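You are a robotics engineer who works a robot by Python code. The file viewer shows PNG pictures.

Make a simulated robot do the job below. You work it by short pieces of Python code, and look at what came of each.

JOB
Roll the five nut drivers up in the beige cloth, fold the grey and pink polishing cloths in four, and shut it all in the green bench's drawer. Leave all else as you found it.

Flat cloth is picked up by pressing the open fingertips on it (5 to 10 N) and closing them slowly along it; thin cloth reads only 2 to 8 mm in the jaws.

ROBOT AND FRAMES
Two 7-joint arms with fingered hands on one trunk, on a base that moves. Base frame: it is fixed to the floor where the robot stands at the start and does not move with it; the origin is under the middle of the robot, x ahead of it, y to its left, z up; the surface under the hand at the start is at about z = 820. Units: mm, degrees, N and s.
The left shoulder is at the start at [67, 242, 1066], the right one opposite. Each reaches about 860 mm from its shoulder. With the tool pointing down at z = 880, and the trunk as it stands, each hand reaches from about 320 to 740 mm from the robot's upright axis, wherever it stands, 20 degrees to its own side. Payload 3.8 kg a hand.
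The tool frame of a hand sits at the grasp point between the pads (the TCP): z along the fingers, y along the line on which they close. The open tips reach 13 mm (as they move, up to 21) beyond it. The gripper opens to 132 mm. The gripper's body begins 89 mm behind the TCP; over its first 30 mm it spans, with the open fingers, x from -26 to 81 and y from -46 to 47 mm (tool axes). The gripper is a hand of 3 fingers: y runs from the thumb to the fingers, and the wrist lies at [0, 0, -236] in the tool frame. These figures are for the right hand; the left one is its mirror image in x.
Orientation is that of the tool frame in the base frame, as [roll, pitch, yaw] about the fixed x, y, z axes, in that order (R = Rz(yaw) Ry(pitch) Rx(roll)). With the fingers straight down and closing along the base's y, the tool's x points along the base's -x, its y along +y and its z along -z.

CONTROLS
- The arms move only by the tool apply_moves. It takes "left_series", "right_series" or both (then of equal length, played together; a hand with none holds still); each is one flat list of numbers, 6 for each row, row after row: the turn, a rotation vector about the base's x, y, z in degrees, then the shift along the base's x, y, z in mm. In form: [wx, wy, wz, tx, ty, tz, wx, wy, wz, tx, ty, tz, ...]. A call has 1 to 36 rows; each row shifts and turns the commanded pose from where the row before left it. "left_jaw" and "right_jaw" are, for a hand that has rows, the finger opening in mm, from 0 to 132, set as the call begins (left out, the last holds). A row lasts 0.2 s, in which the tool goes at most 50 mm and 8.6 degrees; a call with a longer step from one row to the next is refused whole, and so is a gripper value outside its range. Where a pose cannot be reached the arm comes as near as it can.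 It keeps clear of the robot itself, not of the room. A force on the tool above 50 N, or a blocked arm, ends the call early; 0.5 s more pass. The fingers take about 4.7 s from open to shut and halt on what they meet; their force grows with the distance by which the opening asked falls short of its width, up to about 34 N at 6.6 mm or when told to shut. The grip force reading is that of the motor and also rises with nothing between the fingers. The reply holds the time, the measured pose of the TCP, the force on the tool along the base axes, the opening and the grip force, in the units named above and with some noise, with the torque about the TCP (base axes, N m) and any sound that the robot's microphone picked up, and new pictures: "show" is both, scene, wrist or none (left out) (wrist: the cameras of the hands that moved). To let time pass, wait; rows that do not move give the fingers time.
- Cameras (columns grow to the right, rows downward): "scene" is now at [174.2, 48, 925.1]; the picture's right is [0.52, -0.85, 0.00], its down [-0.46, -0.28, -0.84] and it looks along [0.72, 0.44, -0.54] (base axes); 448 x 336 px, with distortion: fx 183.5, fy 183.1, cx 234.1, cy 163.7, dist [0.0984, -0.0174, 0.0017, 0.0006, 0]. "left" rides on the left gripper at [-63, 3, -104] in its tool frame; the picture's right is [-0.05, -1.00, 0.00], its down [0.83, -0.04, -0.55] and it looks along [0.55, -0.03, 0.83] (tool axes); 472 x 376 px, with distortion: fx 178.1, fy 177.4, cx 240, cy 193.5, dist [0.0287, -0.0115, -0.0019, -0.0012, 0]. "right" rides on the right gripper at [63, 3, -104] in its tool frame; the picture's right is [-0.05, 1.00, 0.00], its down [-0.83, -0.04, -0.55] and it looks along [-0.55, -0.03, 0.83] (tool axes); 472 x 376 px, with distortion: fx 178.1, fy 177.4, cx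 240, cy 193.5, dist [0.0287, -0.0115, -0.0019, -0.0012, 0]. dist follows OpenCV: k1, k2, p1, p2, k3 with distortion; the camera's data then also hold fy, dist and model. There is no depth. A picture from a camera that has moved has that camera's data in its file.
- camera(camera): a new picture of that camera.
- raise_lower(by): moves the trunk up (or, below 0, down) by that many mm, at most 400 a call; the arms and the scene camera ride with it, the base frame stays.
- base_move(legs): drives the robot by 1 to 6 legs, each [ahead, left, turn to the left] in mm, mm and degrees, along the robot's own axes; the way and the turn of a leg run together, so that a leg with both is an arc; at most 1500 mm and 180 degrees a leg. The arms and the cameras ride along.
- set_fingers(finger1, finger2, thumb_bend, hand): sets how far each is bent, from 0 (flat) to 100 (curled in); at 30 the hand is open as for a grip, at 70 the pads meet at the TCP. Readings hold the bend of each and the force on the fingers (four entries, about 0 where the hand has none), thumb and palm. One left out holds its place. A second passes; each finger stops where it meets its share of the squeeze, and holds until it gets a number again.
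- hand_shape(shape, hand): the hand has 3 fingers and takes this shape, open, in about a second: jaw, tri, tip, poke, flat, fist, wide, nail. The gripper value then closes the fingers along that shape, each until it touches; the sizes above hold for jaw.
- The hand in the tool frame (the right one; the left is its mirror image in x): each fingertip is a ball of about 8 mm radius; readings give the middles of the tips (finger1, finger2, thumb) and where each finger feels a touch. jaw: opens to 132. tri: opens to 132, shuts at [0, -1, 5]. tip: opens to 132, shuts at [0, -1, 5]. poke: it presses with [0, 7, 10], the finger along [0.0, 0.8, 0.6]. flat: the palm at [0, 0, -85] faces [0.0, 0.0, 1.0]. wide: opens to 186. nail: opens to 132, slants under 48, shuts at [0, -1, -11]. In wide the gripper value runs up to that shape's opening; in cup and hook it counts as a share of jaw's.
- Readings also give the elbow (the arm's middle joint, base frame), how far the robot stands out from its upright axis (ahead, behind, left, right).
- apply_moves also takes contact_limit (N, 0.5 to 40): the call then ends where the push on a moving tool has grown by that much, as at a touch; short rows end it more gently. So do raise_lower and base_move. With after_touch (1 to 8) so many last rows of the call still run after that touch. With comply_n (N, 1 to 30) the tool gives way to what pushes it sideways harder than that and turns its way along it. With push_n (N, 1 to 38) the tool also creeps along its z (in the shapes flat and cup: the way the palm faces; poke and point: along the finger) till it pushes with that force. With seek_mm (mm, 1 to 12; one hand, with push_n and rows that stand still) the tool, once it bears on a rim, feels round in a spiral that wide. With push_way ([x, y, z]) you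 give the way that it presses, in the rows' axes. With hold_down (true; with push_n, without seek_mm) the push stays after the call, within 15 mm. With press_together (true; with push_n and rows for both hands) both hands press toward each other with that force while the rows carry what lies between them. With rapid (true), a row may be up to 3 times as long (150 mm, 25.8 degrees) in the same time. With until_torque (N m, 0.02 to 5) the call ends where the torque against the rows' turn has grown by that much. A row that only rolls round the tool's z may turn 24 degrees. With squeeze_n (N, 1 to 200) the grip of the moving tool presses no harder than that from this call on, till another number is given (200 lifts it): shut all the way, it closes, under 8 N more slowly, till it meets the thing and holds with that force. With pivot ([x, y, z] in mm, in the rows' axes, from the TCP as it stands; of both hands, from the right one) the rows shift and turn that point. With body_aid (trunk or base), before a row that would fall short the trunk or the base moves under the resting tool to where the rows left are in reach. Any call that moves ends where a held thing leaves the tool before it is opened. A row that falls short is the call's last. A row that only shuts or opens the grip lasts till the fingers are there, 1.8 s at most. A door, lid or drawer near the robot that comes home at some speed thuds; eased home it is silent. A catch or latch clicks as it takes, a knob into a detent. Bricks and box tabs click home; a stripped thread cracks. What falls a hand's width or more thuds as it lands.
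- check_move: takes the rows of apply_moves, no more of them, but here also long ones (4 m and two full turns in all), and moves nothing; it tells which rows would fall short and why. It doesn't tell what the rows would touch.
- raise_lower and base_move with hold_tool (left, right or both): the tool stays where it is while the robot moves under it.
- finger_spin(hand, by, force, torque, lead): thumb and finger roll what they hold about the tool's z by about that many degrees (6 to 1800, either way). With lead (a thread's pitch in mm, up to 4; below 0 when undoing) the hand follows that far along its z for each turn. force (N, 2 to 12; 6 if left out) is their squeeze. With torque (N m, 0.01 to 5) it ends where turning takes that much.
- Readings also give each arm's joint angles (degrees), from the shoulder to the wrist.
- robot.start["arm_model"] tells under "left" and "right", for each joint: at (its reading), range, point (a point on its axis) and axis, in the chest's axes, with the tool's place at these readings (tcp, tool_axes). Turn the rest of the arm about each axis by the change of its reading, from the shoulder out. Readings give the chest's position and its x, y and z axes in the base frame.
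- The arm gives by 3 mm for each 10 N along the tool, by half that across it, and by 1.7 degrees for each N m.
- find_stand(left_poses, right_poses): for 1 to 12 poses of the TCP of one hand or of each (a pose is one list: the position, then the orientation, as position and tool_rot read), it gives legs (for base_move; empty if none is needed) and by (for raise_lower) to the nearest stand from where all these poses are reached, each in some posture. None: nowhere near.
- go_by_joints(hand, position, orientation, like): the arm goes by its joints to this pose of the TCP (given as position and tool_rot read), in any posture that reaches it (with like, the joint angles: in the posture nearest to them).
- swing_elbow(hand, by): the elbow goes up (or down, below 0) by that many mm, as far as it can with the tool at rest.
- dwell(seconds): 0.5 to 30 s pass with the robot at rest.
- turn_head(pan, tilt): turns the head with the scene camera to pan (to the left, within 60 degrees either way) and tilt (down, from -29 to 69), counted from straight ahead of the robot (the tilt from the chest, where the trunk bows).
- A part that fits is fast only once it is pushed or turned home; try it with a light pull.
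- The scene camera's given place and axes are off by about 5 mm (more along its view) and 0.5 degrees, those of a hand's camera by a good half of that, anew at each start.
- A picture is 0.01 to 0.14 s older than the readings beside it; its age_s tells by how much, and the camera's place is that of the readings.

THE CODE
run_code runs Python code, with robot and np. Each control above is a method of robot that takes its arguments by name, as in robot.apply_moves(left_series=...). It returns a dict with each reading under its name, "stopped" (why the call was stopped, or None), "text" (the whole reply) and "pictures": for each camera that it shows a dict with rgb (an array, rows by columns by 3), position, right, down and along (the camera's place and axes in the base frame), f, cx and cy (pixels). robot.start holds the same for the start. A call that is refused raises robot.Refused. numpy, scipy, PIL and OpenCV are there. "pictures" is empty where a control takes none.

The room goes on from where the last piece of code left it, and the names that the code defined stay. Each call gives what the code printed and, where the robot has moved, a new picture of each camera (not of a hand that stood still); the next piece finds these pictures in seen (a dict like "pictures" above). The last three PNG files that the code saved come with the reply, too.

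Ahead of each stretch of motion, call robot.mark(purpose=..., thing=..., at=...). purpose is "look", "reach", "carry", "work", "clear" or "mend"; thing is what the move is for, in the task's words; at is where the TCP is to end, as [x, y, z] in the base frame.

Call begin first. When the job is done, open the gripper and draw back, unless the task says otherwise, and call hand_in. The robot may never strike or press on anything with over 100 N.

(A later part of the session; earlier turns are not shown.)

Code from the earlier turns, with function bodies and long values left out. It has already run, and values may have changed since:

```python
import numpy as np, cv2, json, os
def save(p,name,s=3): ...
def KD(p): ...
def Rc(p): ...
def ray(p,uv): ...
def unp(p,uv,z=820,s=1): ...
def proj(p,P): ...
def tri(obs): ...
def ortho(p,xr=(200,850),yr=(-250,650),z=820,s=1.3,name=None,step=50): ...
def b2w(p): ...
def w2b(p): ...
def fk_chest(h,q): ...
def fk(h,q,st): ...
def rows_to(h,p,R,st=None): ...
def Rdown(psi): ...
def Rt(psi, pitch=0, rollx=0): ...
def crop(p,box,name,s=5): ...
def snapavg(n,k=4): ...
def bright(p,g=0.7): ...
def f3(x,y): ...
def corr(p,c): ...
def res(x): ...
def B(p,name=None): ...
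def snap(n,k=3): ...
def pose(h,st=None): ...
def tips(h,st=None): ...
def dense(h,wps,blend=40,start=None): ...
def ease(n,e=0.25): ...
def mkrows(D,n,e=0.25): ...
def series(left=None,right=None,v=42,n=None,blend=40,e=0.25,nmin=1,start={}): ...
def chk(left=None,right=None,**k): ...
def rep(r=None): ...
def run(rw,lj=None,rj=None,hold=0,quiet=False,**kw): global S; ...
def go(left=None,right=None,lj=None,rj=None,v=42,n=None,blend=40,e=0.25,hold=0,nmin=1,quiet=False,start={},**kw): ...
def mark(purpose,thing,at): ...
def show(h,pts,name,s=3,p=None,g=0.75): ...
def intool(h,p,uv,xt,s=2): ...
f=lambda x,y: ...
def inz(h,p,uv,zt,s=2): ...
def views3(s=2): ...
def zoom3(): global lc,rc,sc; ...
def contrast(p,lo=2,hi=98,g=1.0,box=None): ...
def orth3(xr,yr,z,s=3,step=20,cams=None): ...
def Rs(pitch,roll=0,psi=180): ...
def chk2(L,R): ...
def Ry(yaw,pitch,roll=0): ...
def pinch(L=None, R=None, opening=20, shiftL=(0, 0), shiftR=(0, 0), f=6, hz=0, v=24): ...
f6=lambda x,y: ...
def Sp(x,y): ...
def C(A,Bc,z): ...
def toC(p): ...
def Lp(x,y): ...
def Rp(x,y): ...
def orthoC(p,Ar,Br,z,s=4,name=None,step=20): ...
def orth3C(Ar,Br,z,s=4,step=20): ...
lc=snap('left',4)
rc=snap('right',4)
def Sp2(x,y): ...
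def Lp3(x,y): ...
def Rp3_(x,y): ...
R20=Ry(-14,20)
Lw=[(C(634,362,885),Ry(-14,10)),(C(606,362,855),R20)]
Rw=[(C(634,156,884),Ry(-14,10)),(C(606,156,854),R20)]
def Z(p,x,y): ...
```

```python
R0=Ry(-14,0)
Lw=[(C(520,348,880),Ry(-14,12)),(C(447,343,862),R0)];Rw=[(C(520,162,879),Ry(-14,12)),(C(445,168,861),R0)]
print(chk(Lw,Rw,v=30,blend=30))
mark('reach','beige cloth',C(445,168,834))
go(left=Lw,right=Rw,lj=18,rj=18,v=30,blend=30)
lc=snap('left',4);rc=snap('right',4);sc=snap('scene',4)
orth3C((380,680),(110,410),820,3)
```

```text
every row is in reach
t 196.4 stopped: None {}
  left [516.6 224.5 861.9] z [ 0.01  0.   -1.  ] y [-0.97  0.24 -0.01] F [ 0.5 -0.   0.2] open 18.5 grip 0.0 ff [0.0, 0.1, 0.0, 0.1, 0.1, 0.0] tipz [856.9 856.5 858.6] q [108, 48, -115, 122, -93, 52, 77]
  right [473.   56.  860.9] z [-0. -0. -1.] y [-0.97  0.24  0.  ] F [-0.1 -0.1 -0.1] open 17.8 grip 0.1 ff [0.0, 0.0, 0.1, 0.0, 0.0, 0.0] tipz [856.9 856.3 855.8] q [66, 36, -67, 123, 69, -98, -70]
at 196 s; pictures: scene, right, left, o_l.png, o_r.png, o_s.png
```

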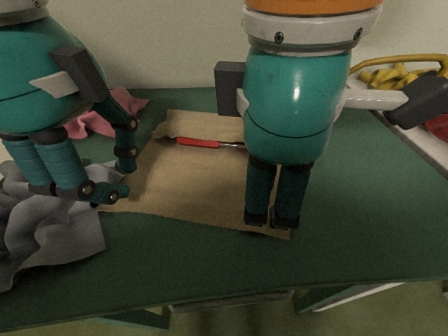

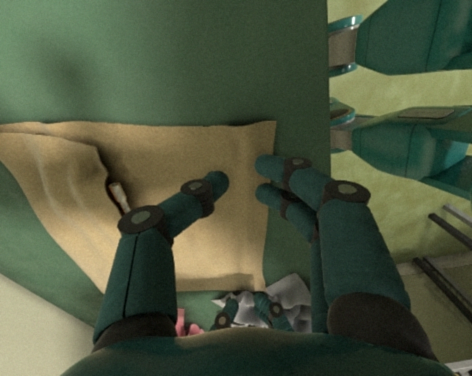

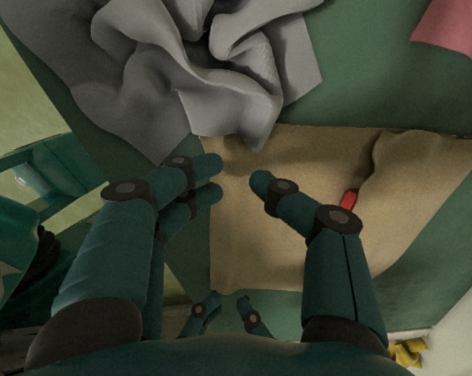

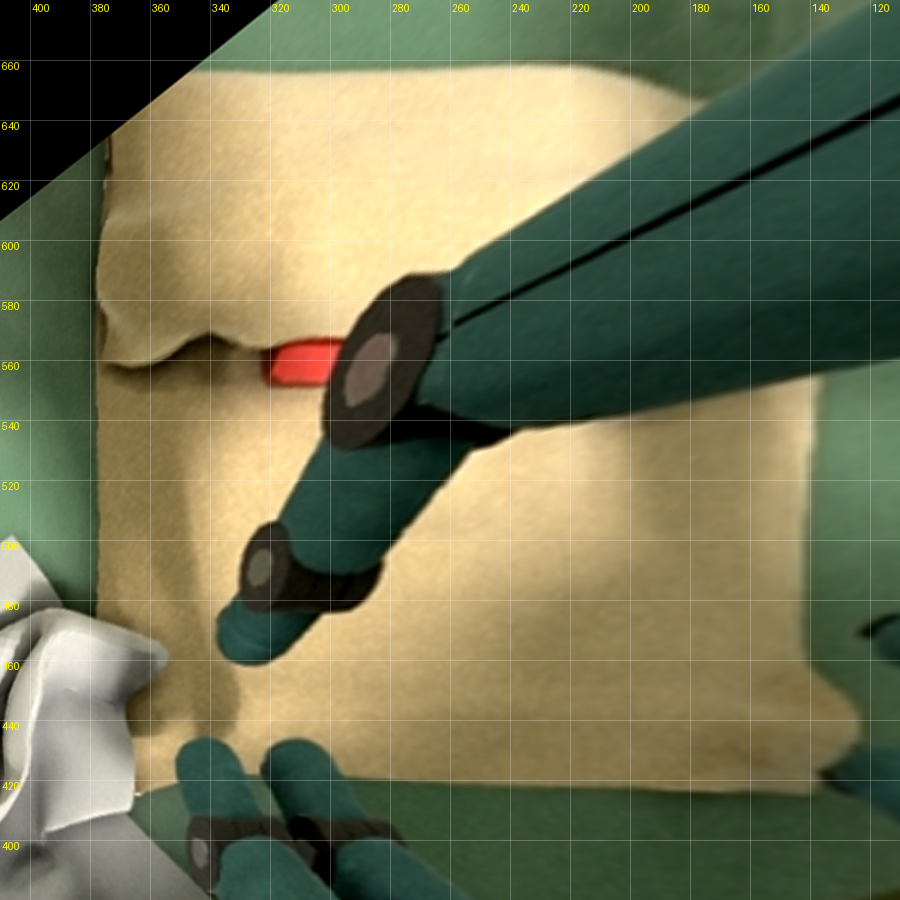

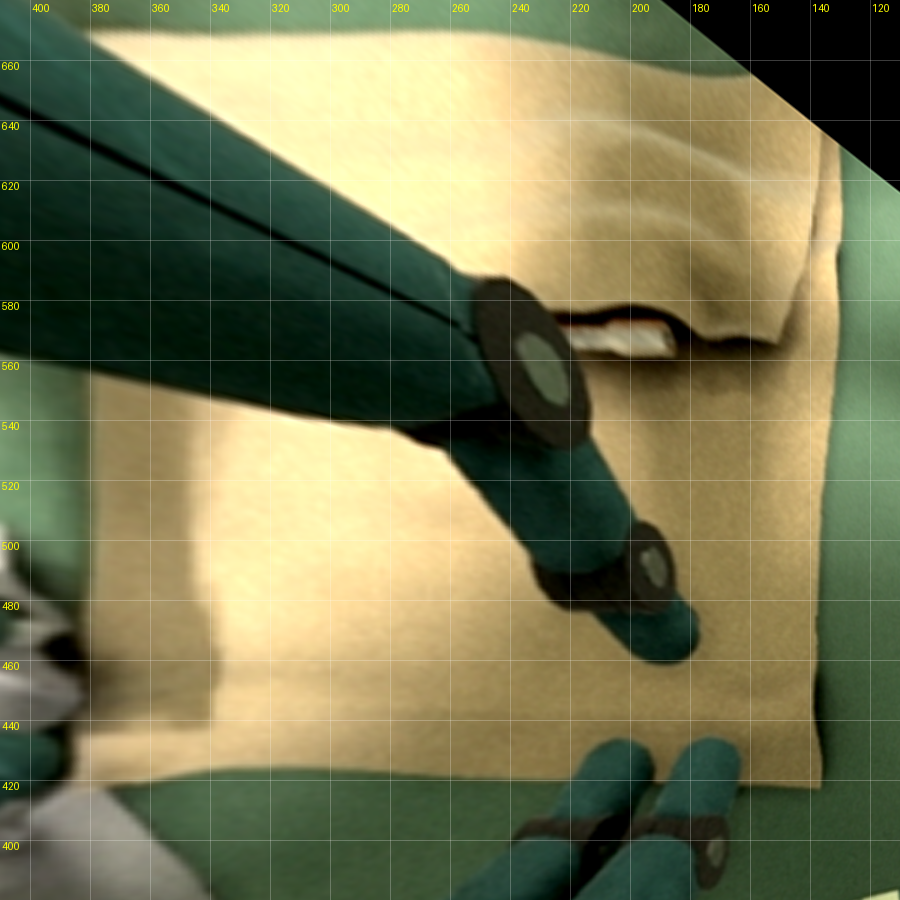

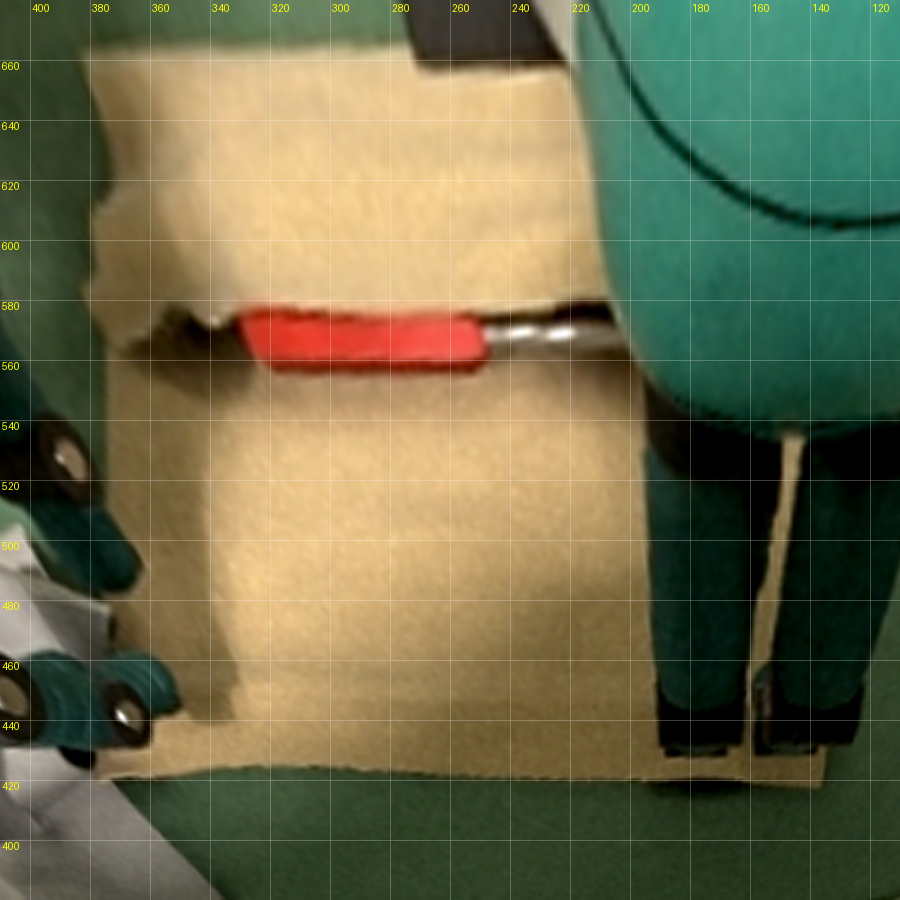

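```python
mark('work','beige cloth',C(444,168,833))
go(left=[C(444,340,835)],right=[C(444,168,833.5)],v=14,quiet=True)
run({h:np.zeros((3,6)) for h in('left','right')},push_n=6,quiet=True)
run({h:np.zeros((5,6)) for h in('left','right')},lj=0,rj=0,push_n=6,squeeze_n=20)
mark('work','beige cloth',C(515,168,915))
go(left=[C(465,340,875),(C(520,340,916),Ry(-14,-8))],right=[C(465,168,874),(C(520,168,915),Ry(-14,-8))],v=16,blend=40)
zoom3()
```

```text
t 201.8 stopped: None {}
  left [514.  221.7 833.6] z [ 0. -0. -1.] y [-0.97  0.24 -0.01] F [ 0.1 -1.2  5.5] open 0.0 grip 20.1 ff [0.1, 0.0, 0.0, 0.1, 0.0, 0.0] tipz [828.1 828.5 829.4] q [104, 46, -116, 120, -97, 50, 80]
  right [471.5  55.8 833.1] z [ 0. -0. -1.] y [-0.97  0.24 -0.  ] F [1.  0.2 5.1] open 0.0 grip 20.0 ff [0.1, 0.1, 0.0, 0.1, 0.2, 0.1] tipz [828.6 828.3 829.9] q [64, 35, -70, 122, 65, -96, -72]
t 204.1 stopped: None {}
  left [585.4 204.1 913.6] z [-0.14  0.04 -0.99] y [-0.96  0.24  0.14] F [-0.6 -1.6  0.3] open 0.0 grip 19.5 ff [0.0, 0.1, 0.0, 0.0, 0.1, 0.0] tipz [908.8 909.2 908.8] q [108, 44, -106, 99, -68, 66, 52]
  right [544.7  36.8 912.9] z [-0.14  0.03 -0.99] y [-0.96  0.24  0.14] F [ 0.   2.1 -0.4] open 0.0 grip 20.0 ff [0.0, 0.0, 0.0, 0.0, 0.2, 0.0] tipz [908.7 908.6 907.9] q [71, 40, -58, 107, 84, -99, -87]
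at 204 s; pictures: scene, right, left, l.png, r.png, s.png
```

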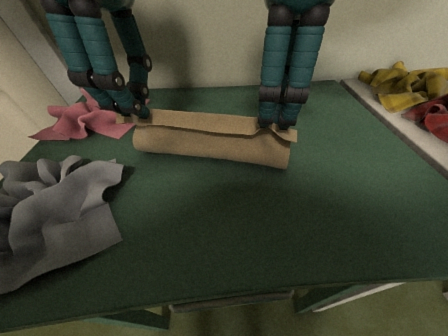

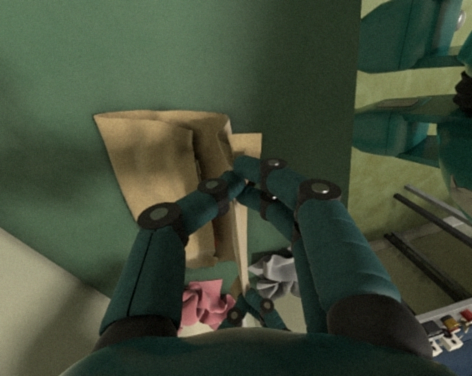

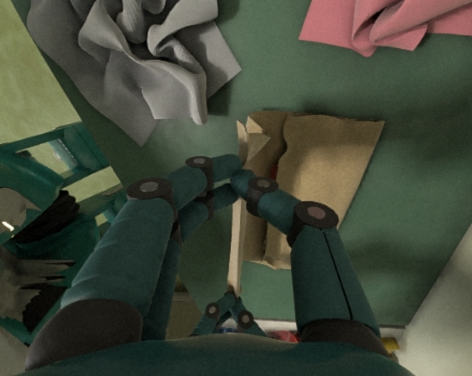

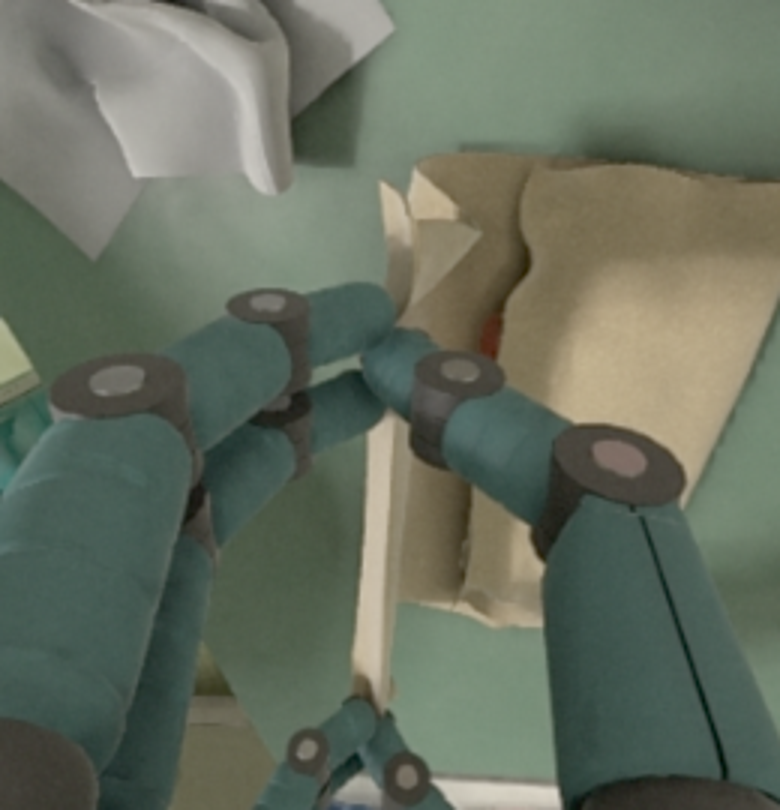

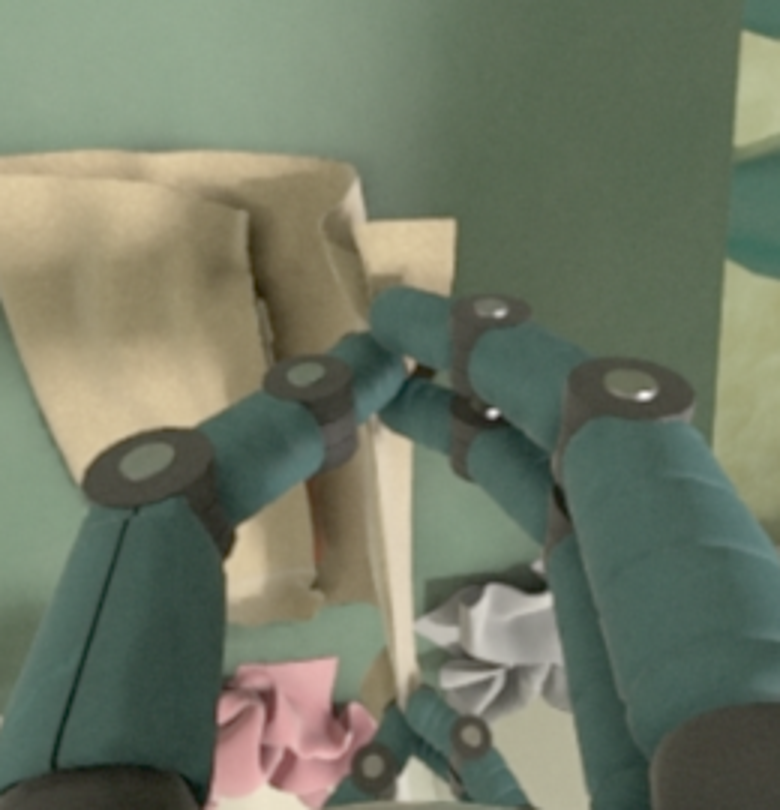

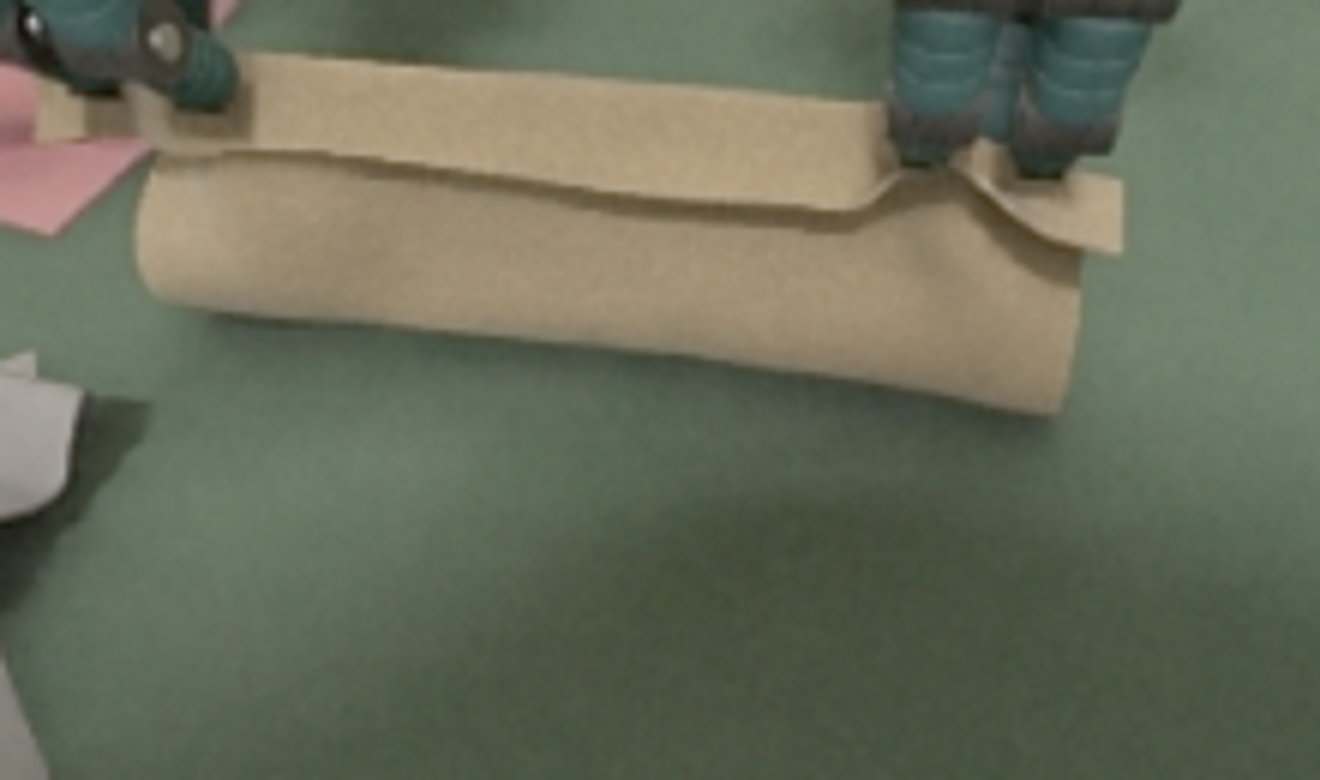

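```python
mark('work','beige cloth',C(556,168,944))
go(left=[C(556,340,945)],right=[C(556,168,944)],v=10)
zoom3()
orthoC(contrast(lc,g=.9),(480,700),(110,410),828,3,'o_l.png');orthoC(contrast(rc,g=.9),(480,700),(110,410),828,3,'o_r.png');crop(bright(sc,.6),(110,60,330,190),'s.png',5)
```

```text
t 205.9 stopped: None {}
  left [622.6 196.1 944.6] z [-0.14  0.04 -0.99] y [-0.96  0.24  0.14] F [-0.5 -2.3  0. ] open 0.0 grip 20.1 ff [0.0, 0.0, 0.1, 0.0, 0.0, 0.0] tipz [939.8 940.2 939.8] q [109, 42, -104, 89, -64, 72, 46]
  right [580.4  28.8 943.7] z [-0.14  0.03 -0.99] y [-0.96  0.24  0.14] F [-0.2  1.8 -0.3] open 0.0 grip 20.0 ff [0.1, 0.1, 0.0, 0.0, 0.1, 0.0] tipz [939.5 939.4 938.8] q [77, 41, -60, 100, 89, -99, -93]
at 206 s; pictures: scene, right, left, o_l.png, o_r.png, s.png
```

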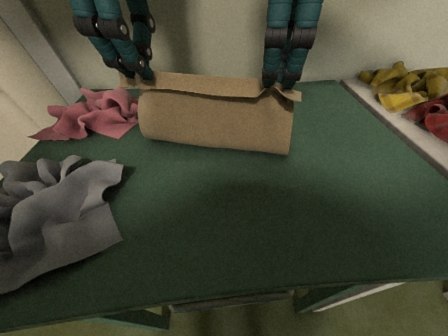

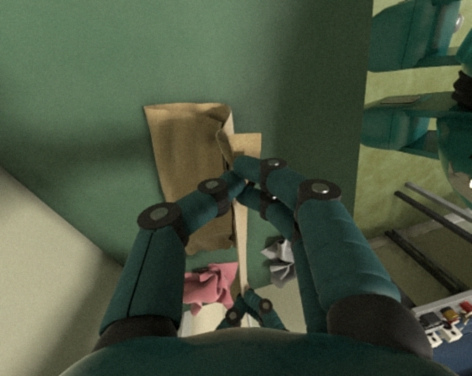

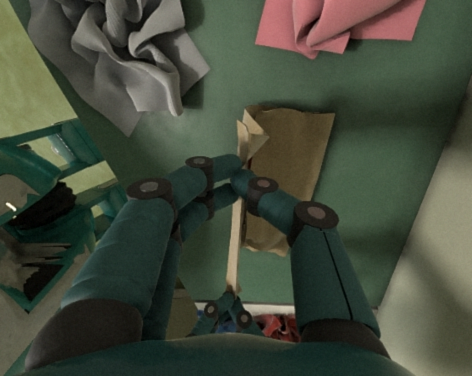

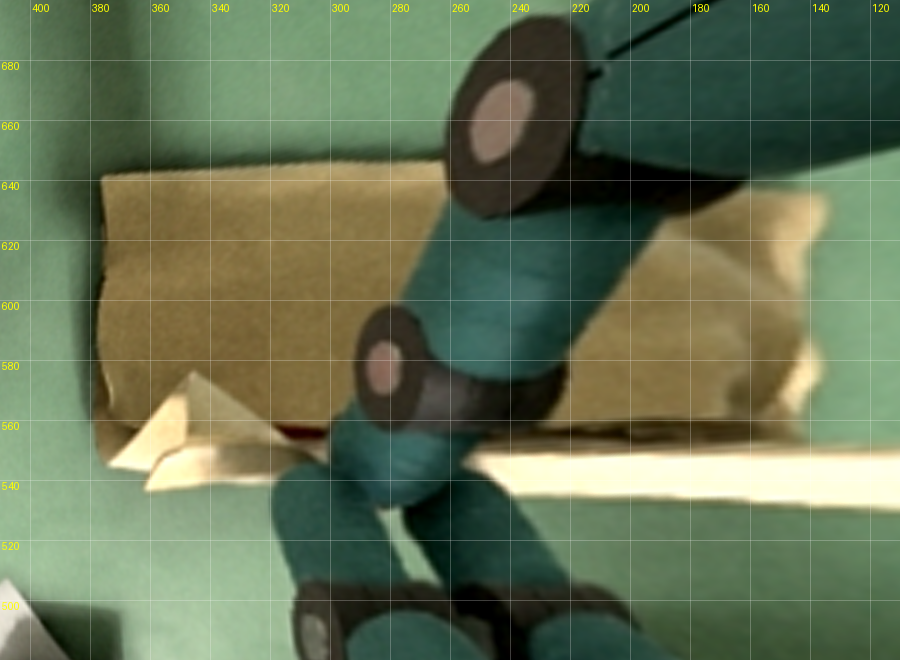

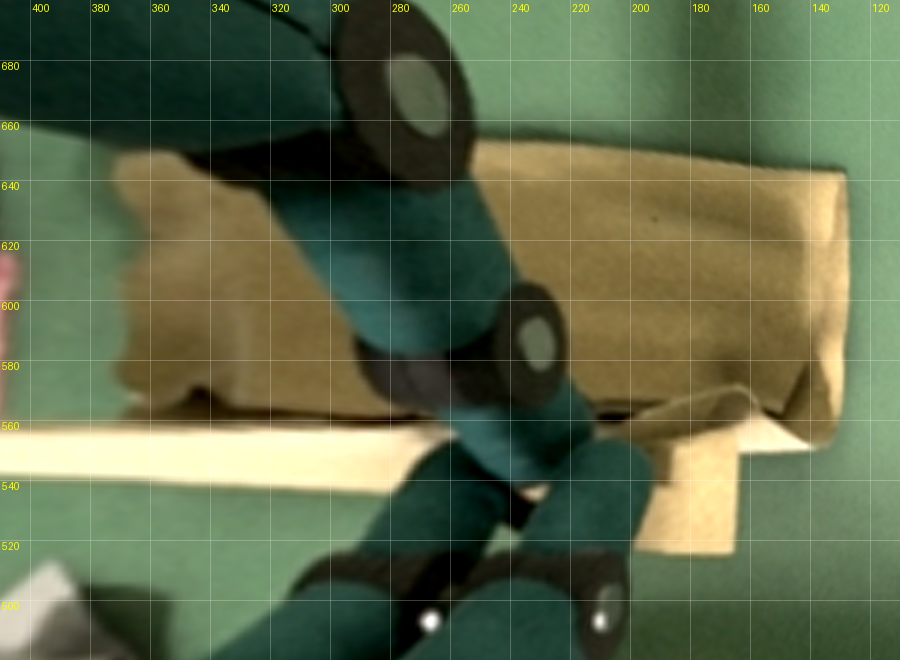

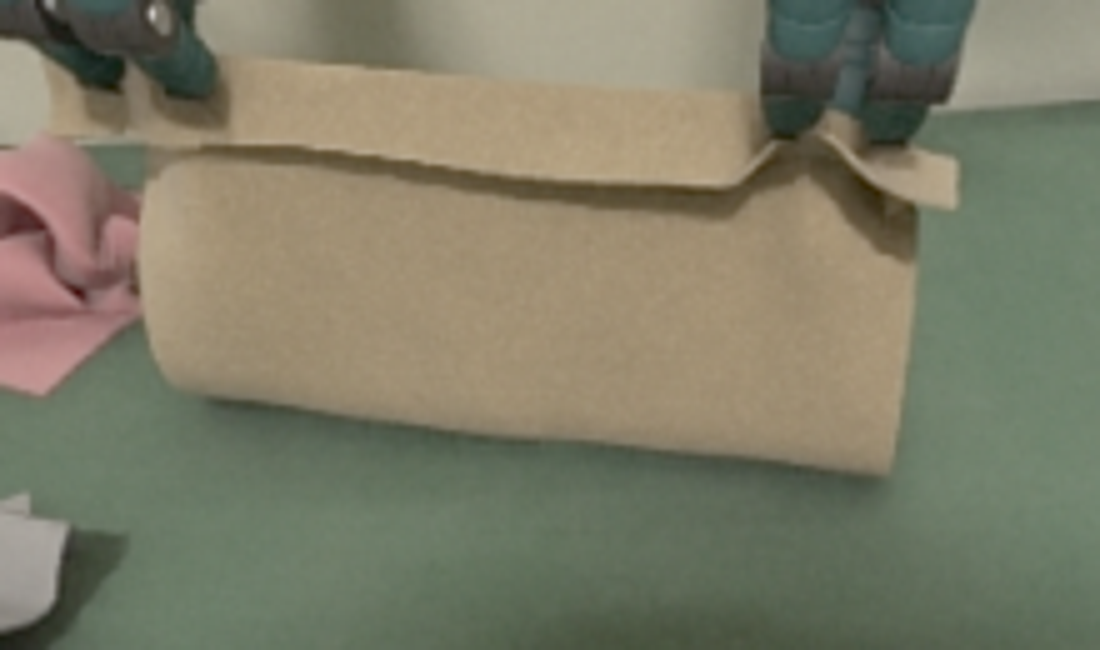

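```python
Rm=Ry(-14,-6)
Lw=[(C(622,340,927),Rm),(C(670,340,887),Rm),(C(688,340,853),Rm)];Rw=[(C(622,168,926),Rm),(C(670,168,886),Rm),(C(688,168,852),Rm)]
print(chk(Lw,Rw,v=14,blend=50))
mark('work','beige cloth',C(688,168,852))
go(left=Lw,right=Rw,v=14,blend=50)
zoom3()
```

```text
every row is in reach
t 209.9 stopped: None {}
  left [749.2 163.7 853.7] z [-0.1   0.03 -0.99] y [-0.96  0.24  0.11] F [-0.7 -1.3  0.1] open 0.0 grip 20.1 ff [0.1, 0.0, 0.0, 0.0, 0.0, 0.0] tipz [848.7 849.1 849.1] q [94, 13, -102, 30, -65, 79, 18]
  right [707.9  -4.  852.4] z [-0.11  0.03 -0.99] y [-0.96  0.24  0.11] F [0.2 1.7 0.1] open 0.0 grip 20.2 ff [0.0, 0.0, 0.0, 0.0, 0.0, 0.0] tipz [848.1 848.  847.6] q [76, 31, -64, 63, 80, -90, -121]
at 210 s; pictures: scene, right, left, l.png, r.png, s.png
```

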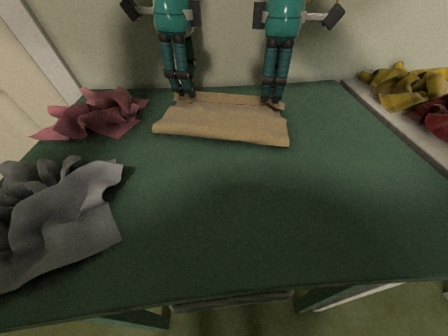

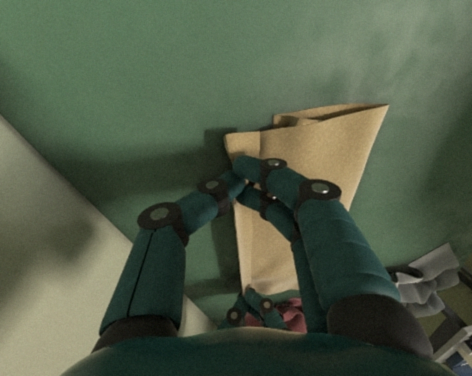

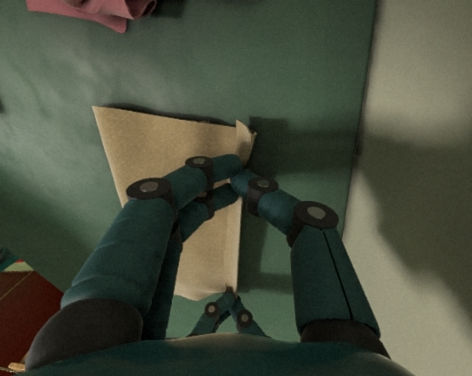

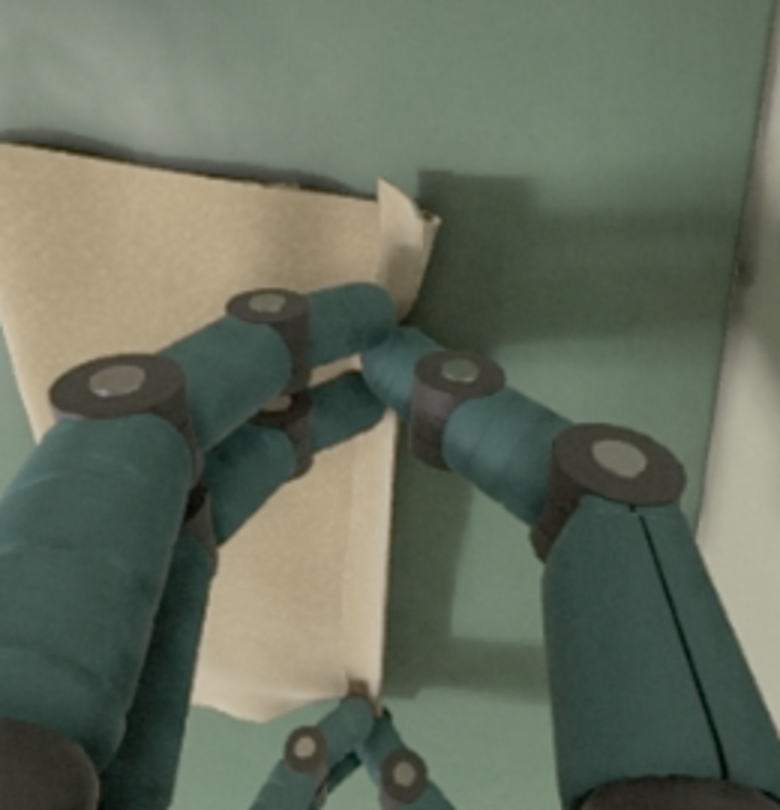

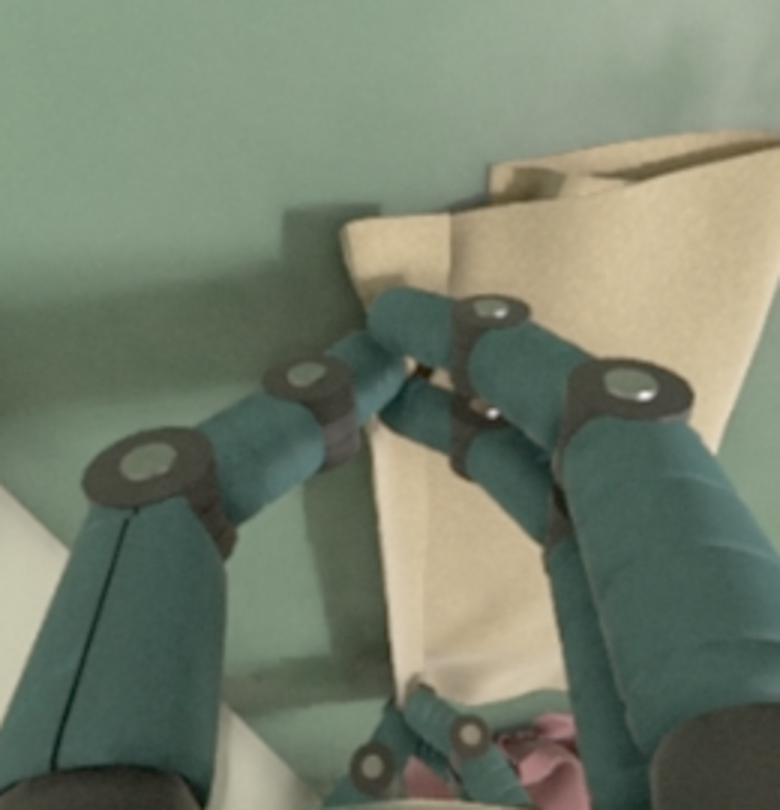

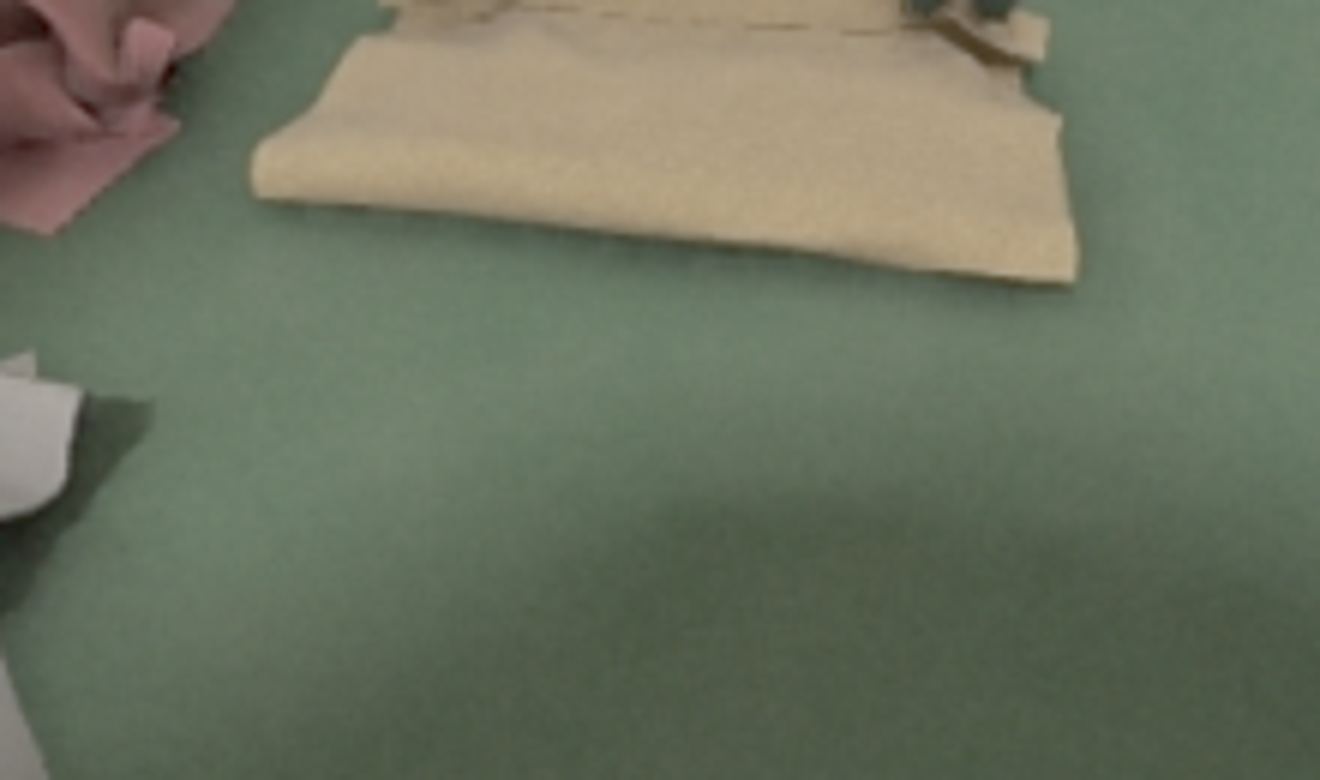

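```python
orth3C((530,730),(110,410),826,3.5)
```

```text
at 210 s; pictures: o_l.png, o_r.png, o_s.png
```

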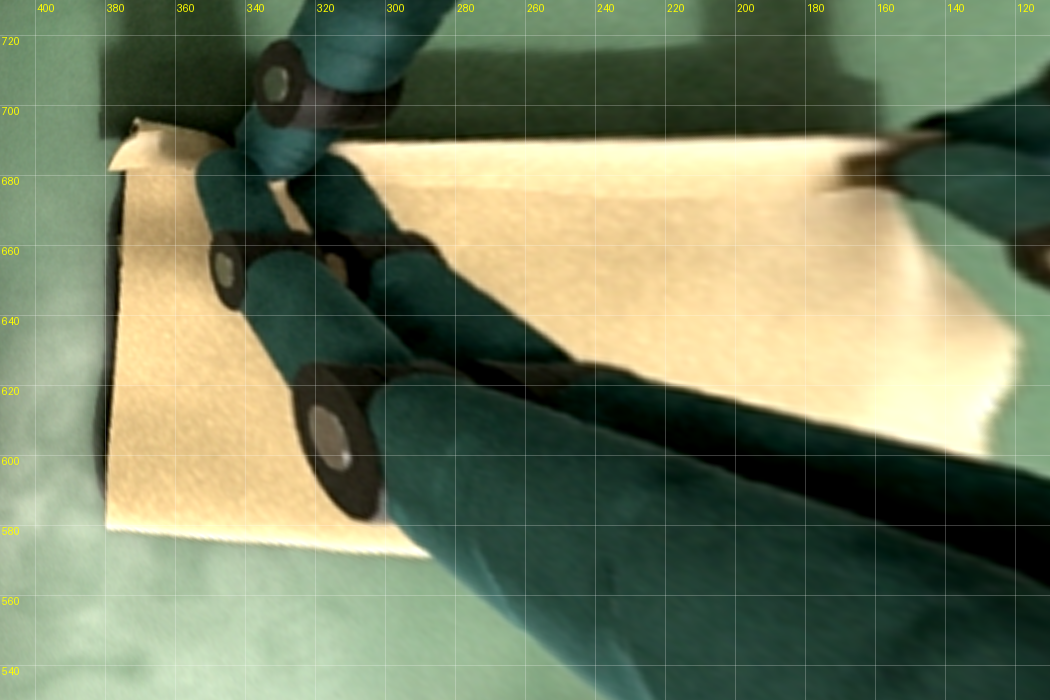

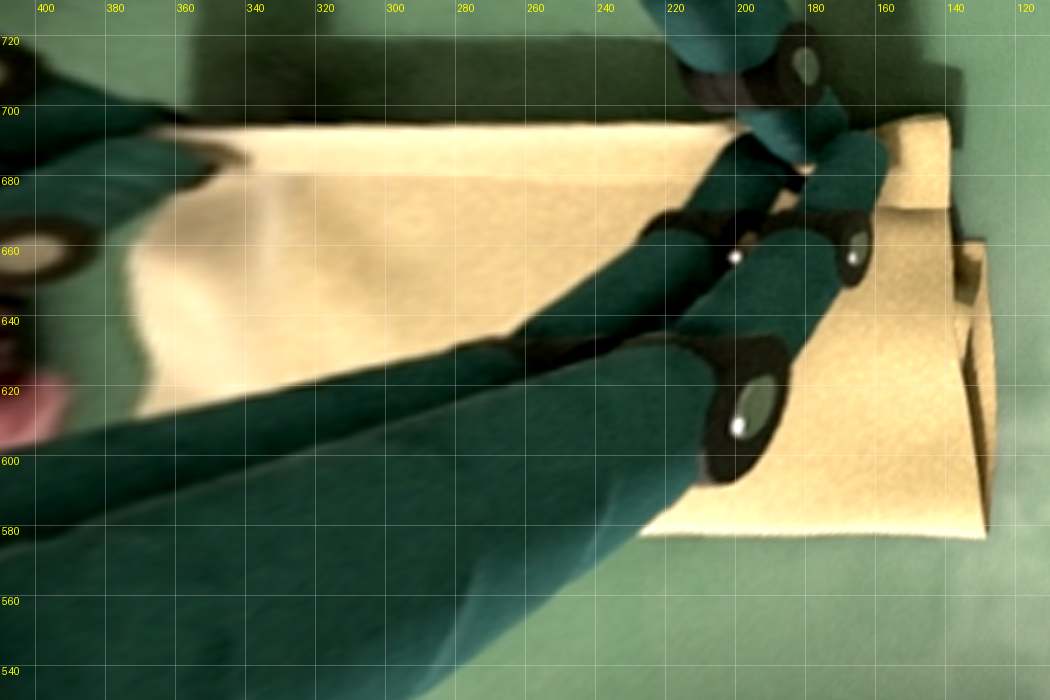

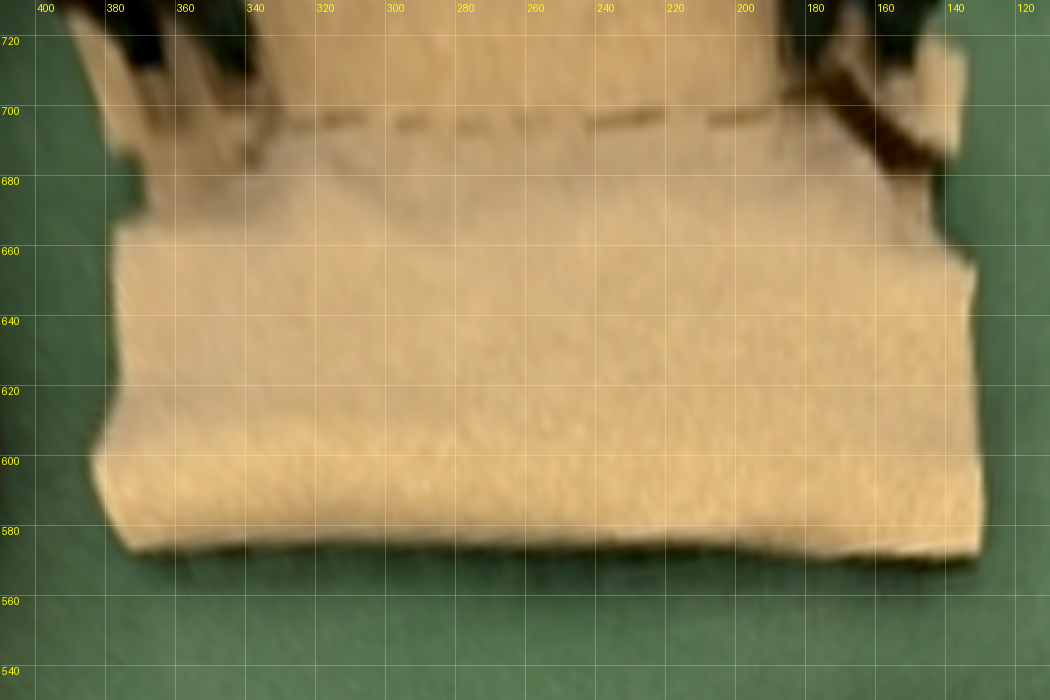

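```python
mark('clear','beige cloth',C(660,190,900))
go(left=[C(689,340,857)],right=[C(689,168,856)],lj=34,rj=34,n=4,quiet=True)
Lw=[C(688,338,880),(C(640,312,905),Ry(-14,0,-4))];Rw=[C(688,170,879),(C(640,198,904),Ry(-14,0,4))]
print(Ry(-14,0,-4)[:,2],chk(Lw,Rw,v=20,blend=20))
go(left=Lw,right=Rw,lj=95,rj=95,v=14,blend=20)
lc=snap('left',4);rc=snap('right',4);sc=snap('scene',4)
orth3C((530,750),(110,410),826,3.5)
```

```text
[-0.02 -0.07 -1.  ] every row is in reach
t 213.7 stopped: None {}
  left [696.5 148.2 905.5] z [-0.02 -0.07 -1.  ] y [-0.97  0.24  0.  ] F [0.1 0.1 0.1] open 92.4 grip 0.0 ff [0.0, 0.1, 0.0, 0.1, 0.0, 0.1] tipz [899.9 901.6 901. ] q [104, 32, -103, 72, -66, 64, 39]
  right [668.2  36.2 904.6] z [ 0.02  0.07 -1.  ] y [-0.97  0.24 -0.  ] F [-0.1  0.1 -0.2] open 94.6 grip 0.0 ff [0.0, 0.0, 0.0, 0.0, 0.1, 0.0] tipz [898.  900.2 899.5] q [77, 37, -62, 86, 79, -89, -104]
at 214 s; pictures: scene, right, left, o_l.png, o_r.png, o_s.png
```

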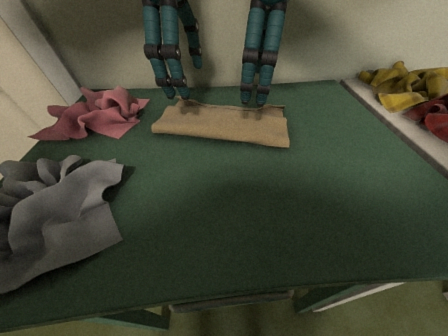

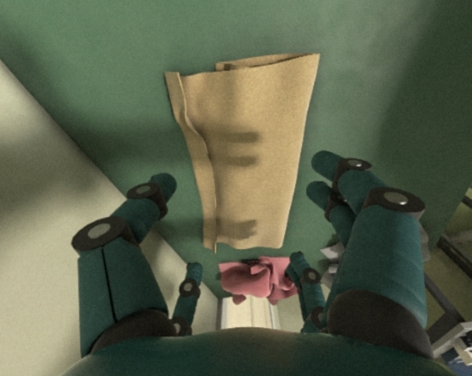

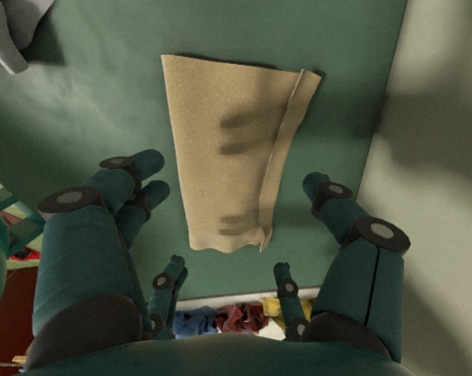

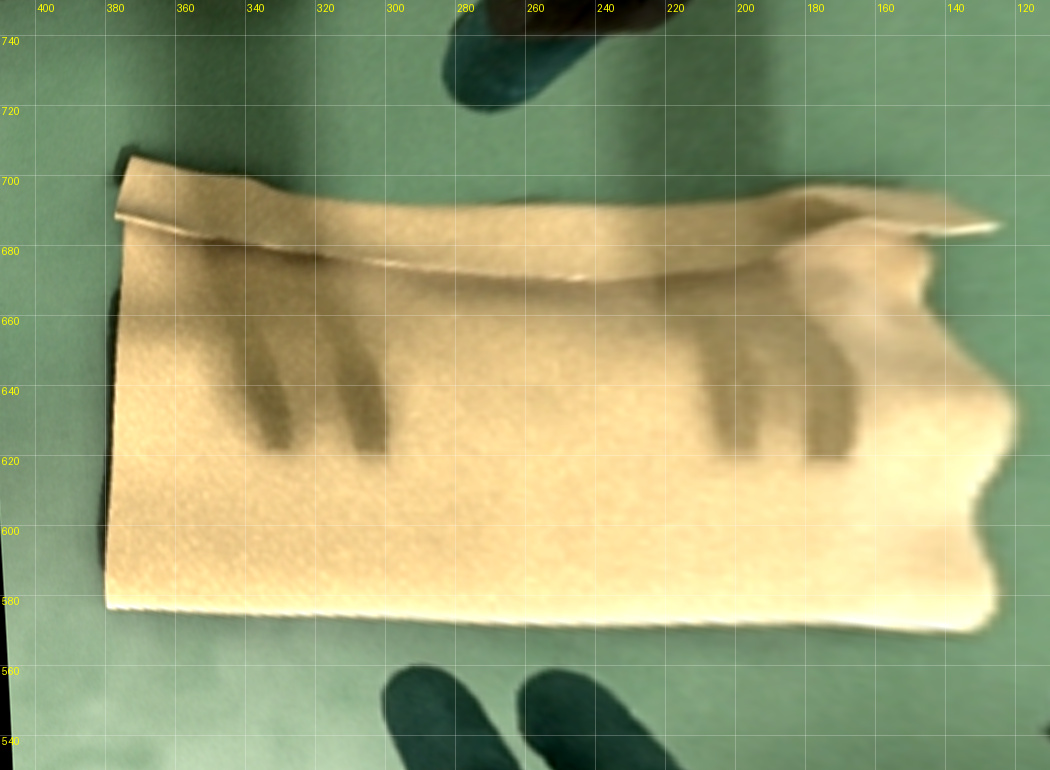

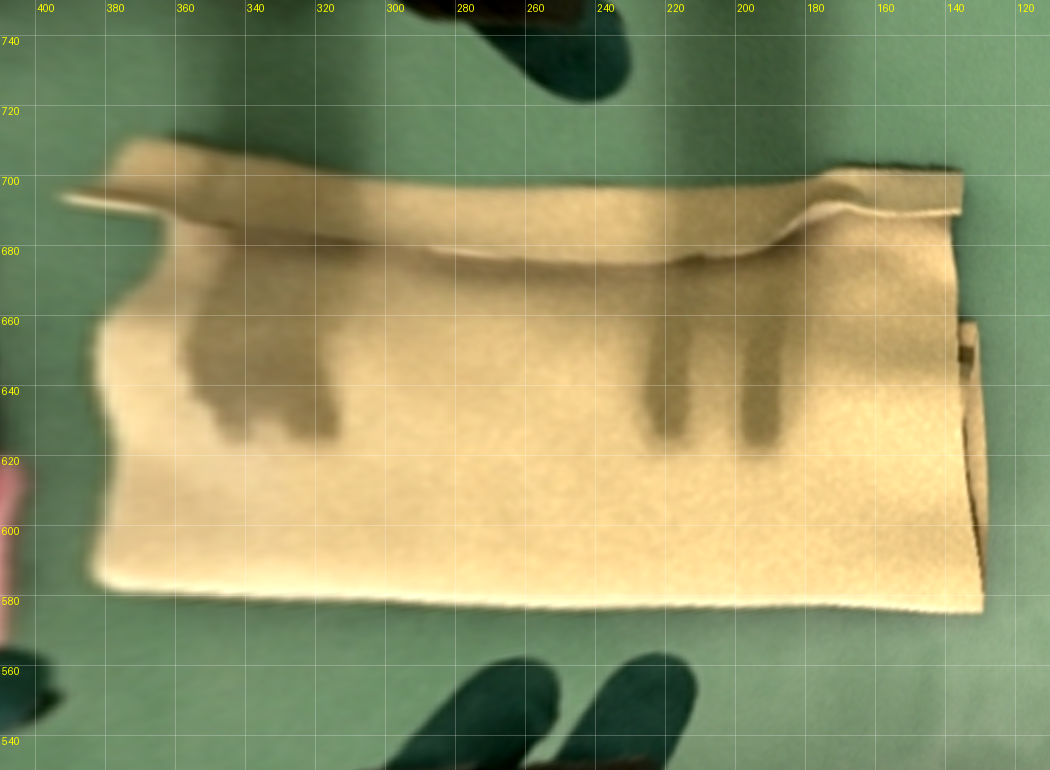

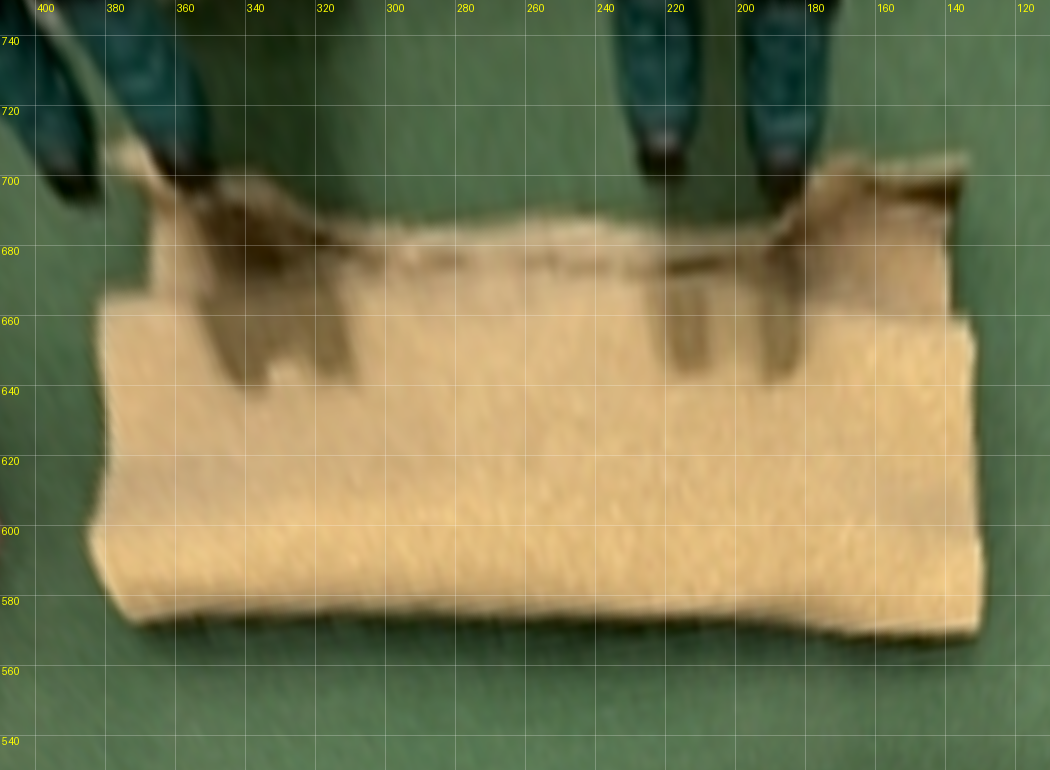

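```python
def thumbpose(A,Bc,z,op,R):
    s=(op+18)/2
    return (np.array(C(A,Bc,z))-R@np.array([0,-s,4.]),R)
RL=Ry(-14,-13,-4);RR=Ry(-14,-13,4)
Lw=[thumbpose(662,301,868,93,RL),thumbpose(661,301,849,93,RL)];Rw=[thumbpose(664,208,866,94,RR),thumbpose(664,208,847,94,RR)]
print(chk(Lw,Rw,v=14,blend=15))
mark('work','beige cloth',Rw[-1][0])
go(left=Lw,right=Rw,v=14,blend=15)
for h in('left','right'): print(toC(tips(h)).round(1))
lc=snap('left',4);rc=snap('right',4);sc=snap('scene',4)
save(bright(lc,.6),'l.png',2);save(bright(rc,.6),'r.png',2)
```

```text
every row is in reach
t 215.7 stopped: None {}
  left [662.9 144.4 865. ] z [-0.23 -0.01 -0.97] y [-0.95  0.24  0.22] F [-0.1  0.1  0.3] open 92.4 grip 0.0 ff [0.0, 0.1, 0.0, 0.0, 0.0, 0.0] tipz [871.4 873.2 848.4] q [99, 25, -103, 62, -60, 74, 34]
  right [643.2  54.7 863.6] z [-0.2   0.13 -0.97] y [-0.95  0.23  0.22] F [-0.3  0.2  0.1] open 94.6 grip 0.1 ff [0.2, 0.0, 0.0, 0.1, 0.0, 0.0] tipz [869.2 871.7 846.1] q [74, 31, -62, 76, 86, -91, -110]
[[553.3 311.8 871.4]
 [553.1 288.7 873.2]
 [662.9 299.6 848.4]]
[[556.1 196.8 869.2]
 [556.1 220.6 871.7]
 [664.8 209.4 846.1]]
at 216 s; pictures: scene, right, left, l.png, r.png
```

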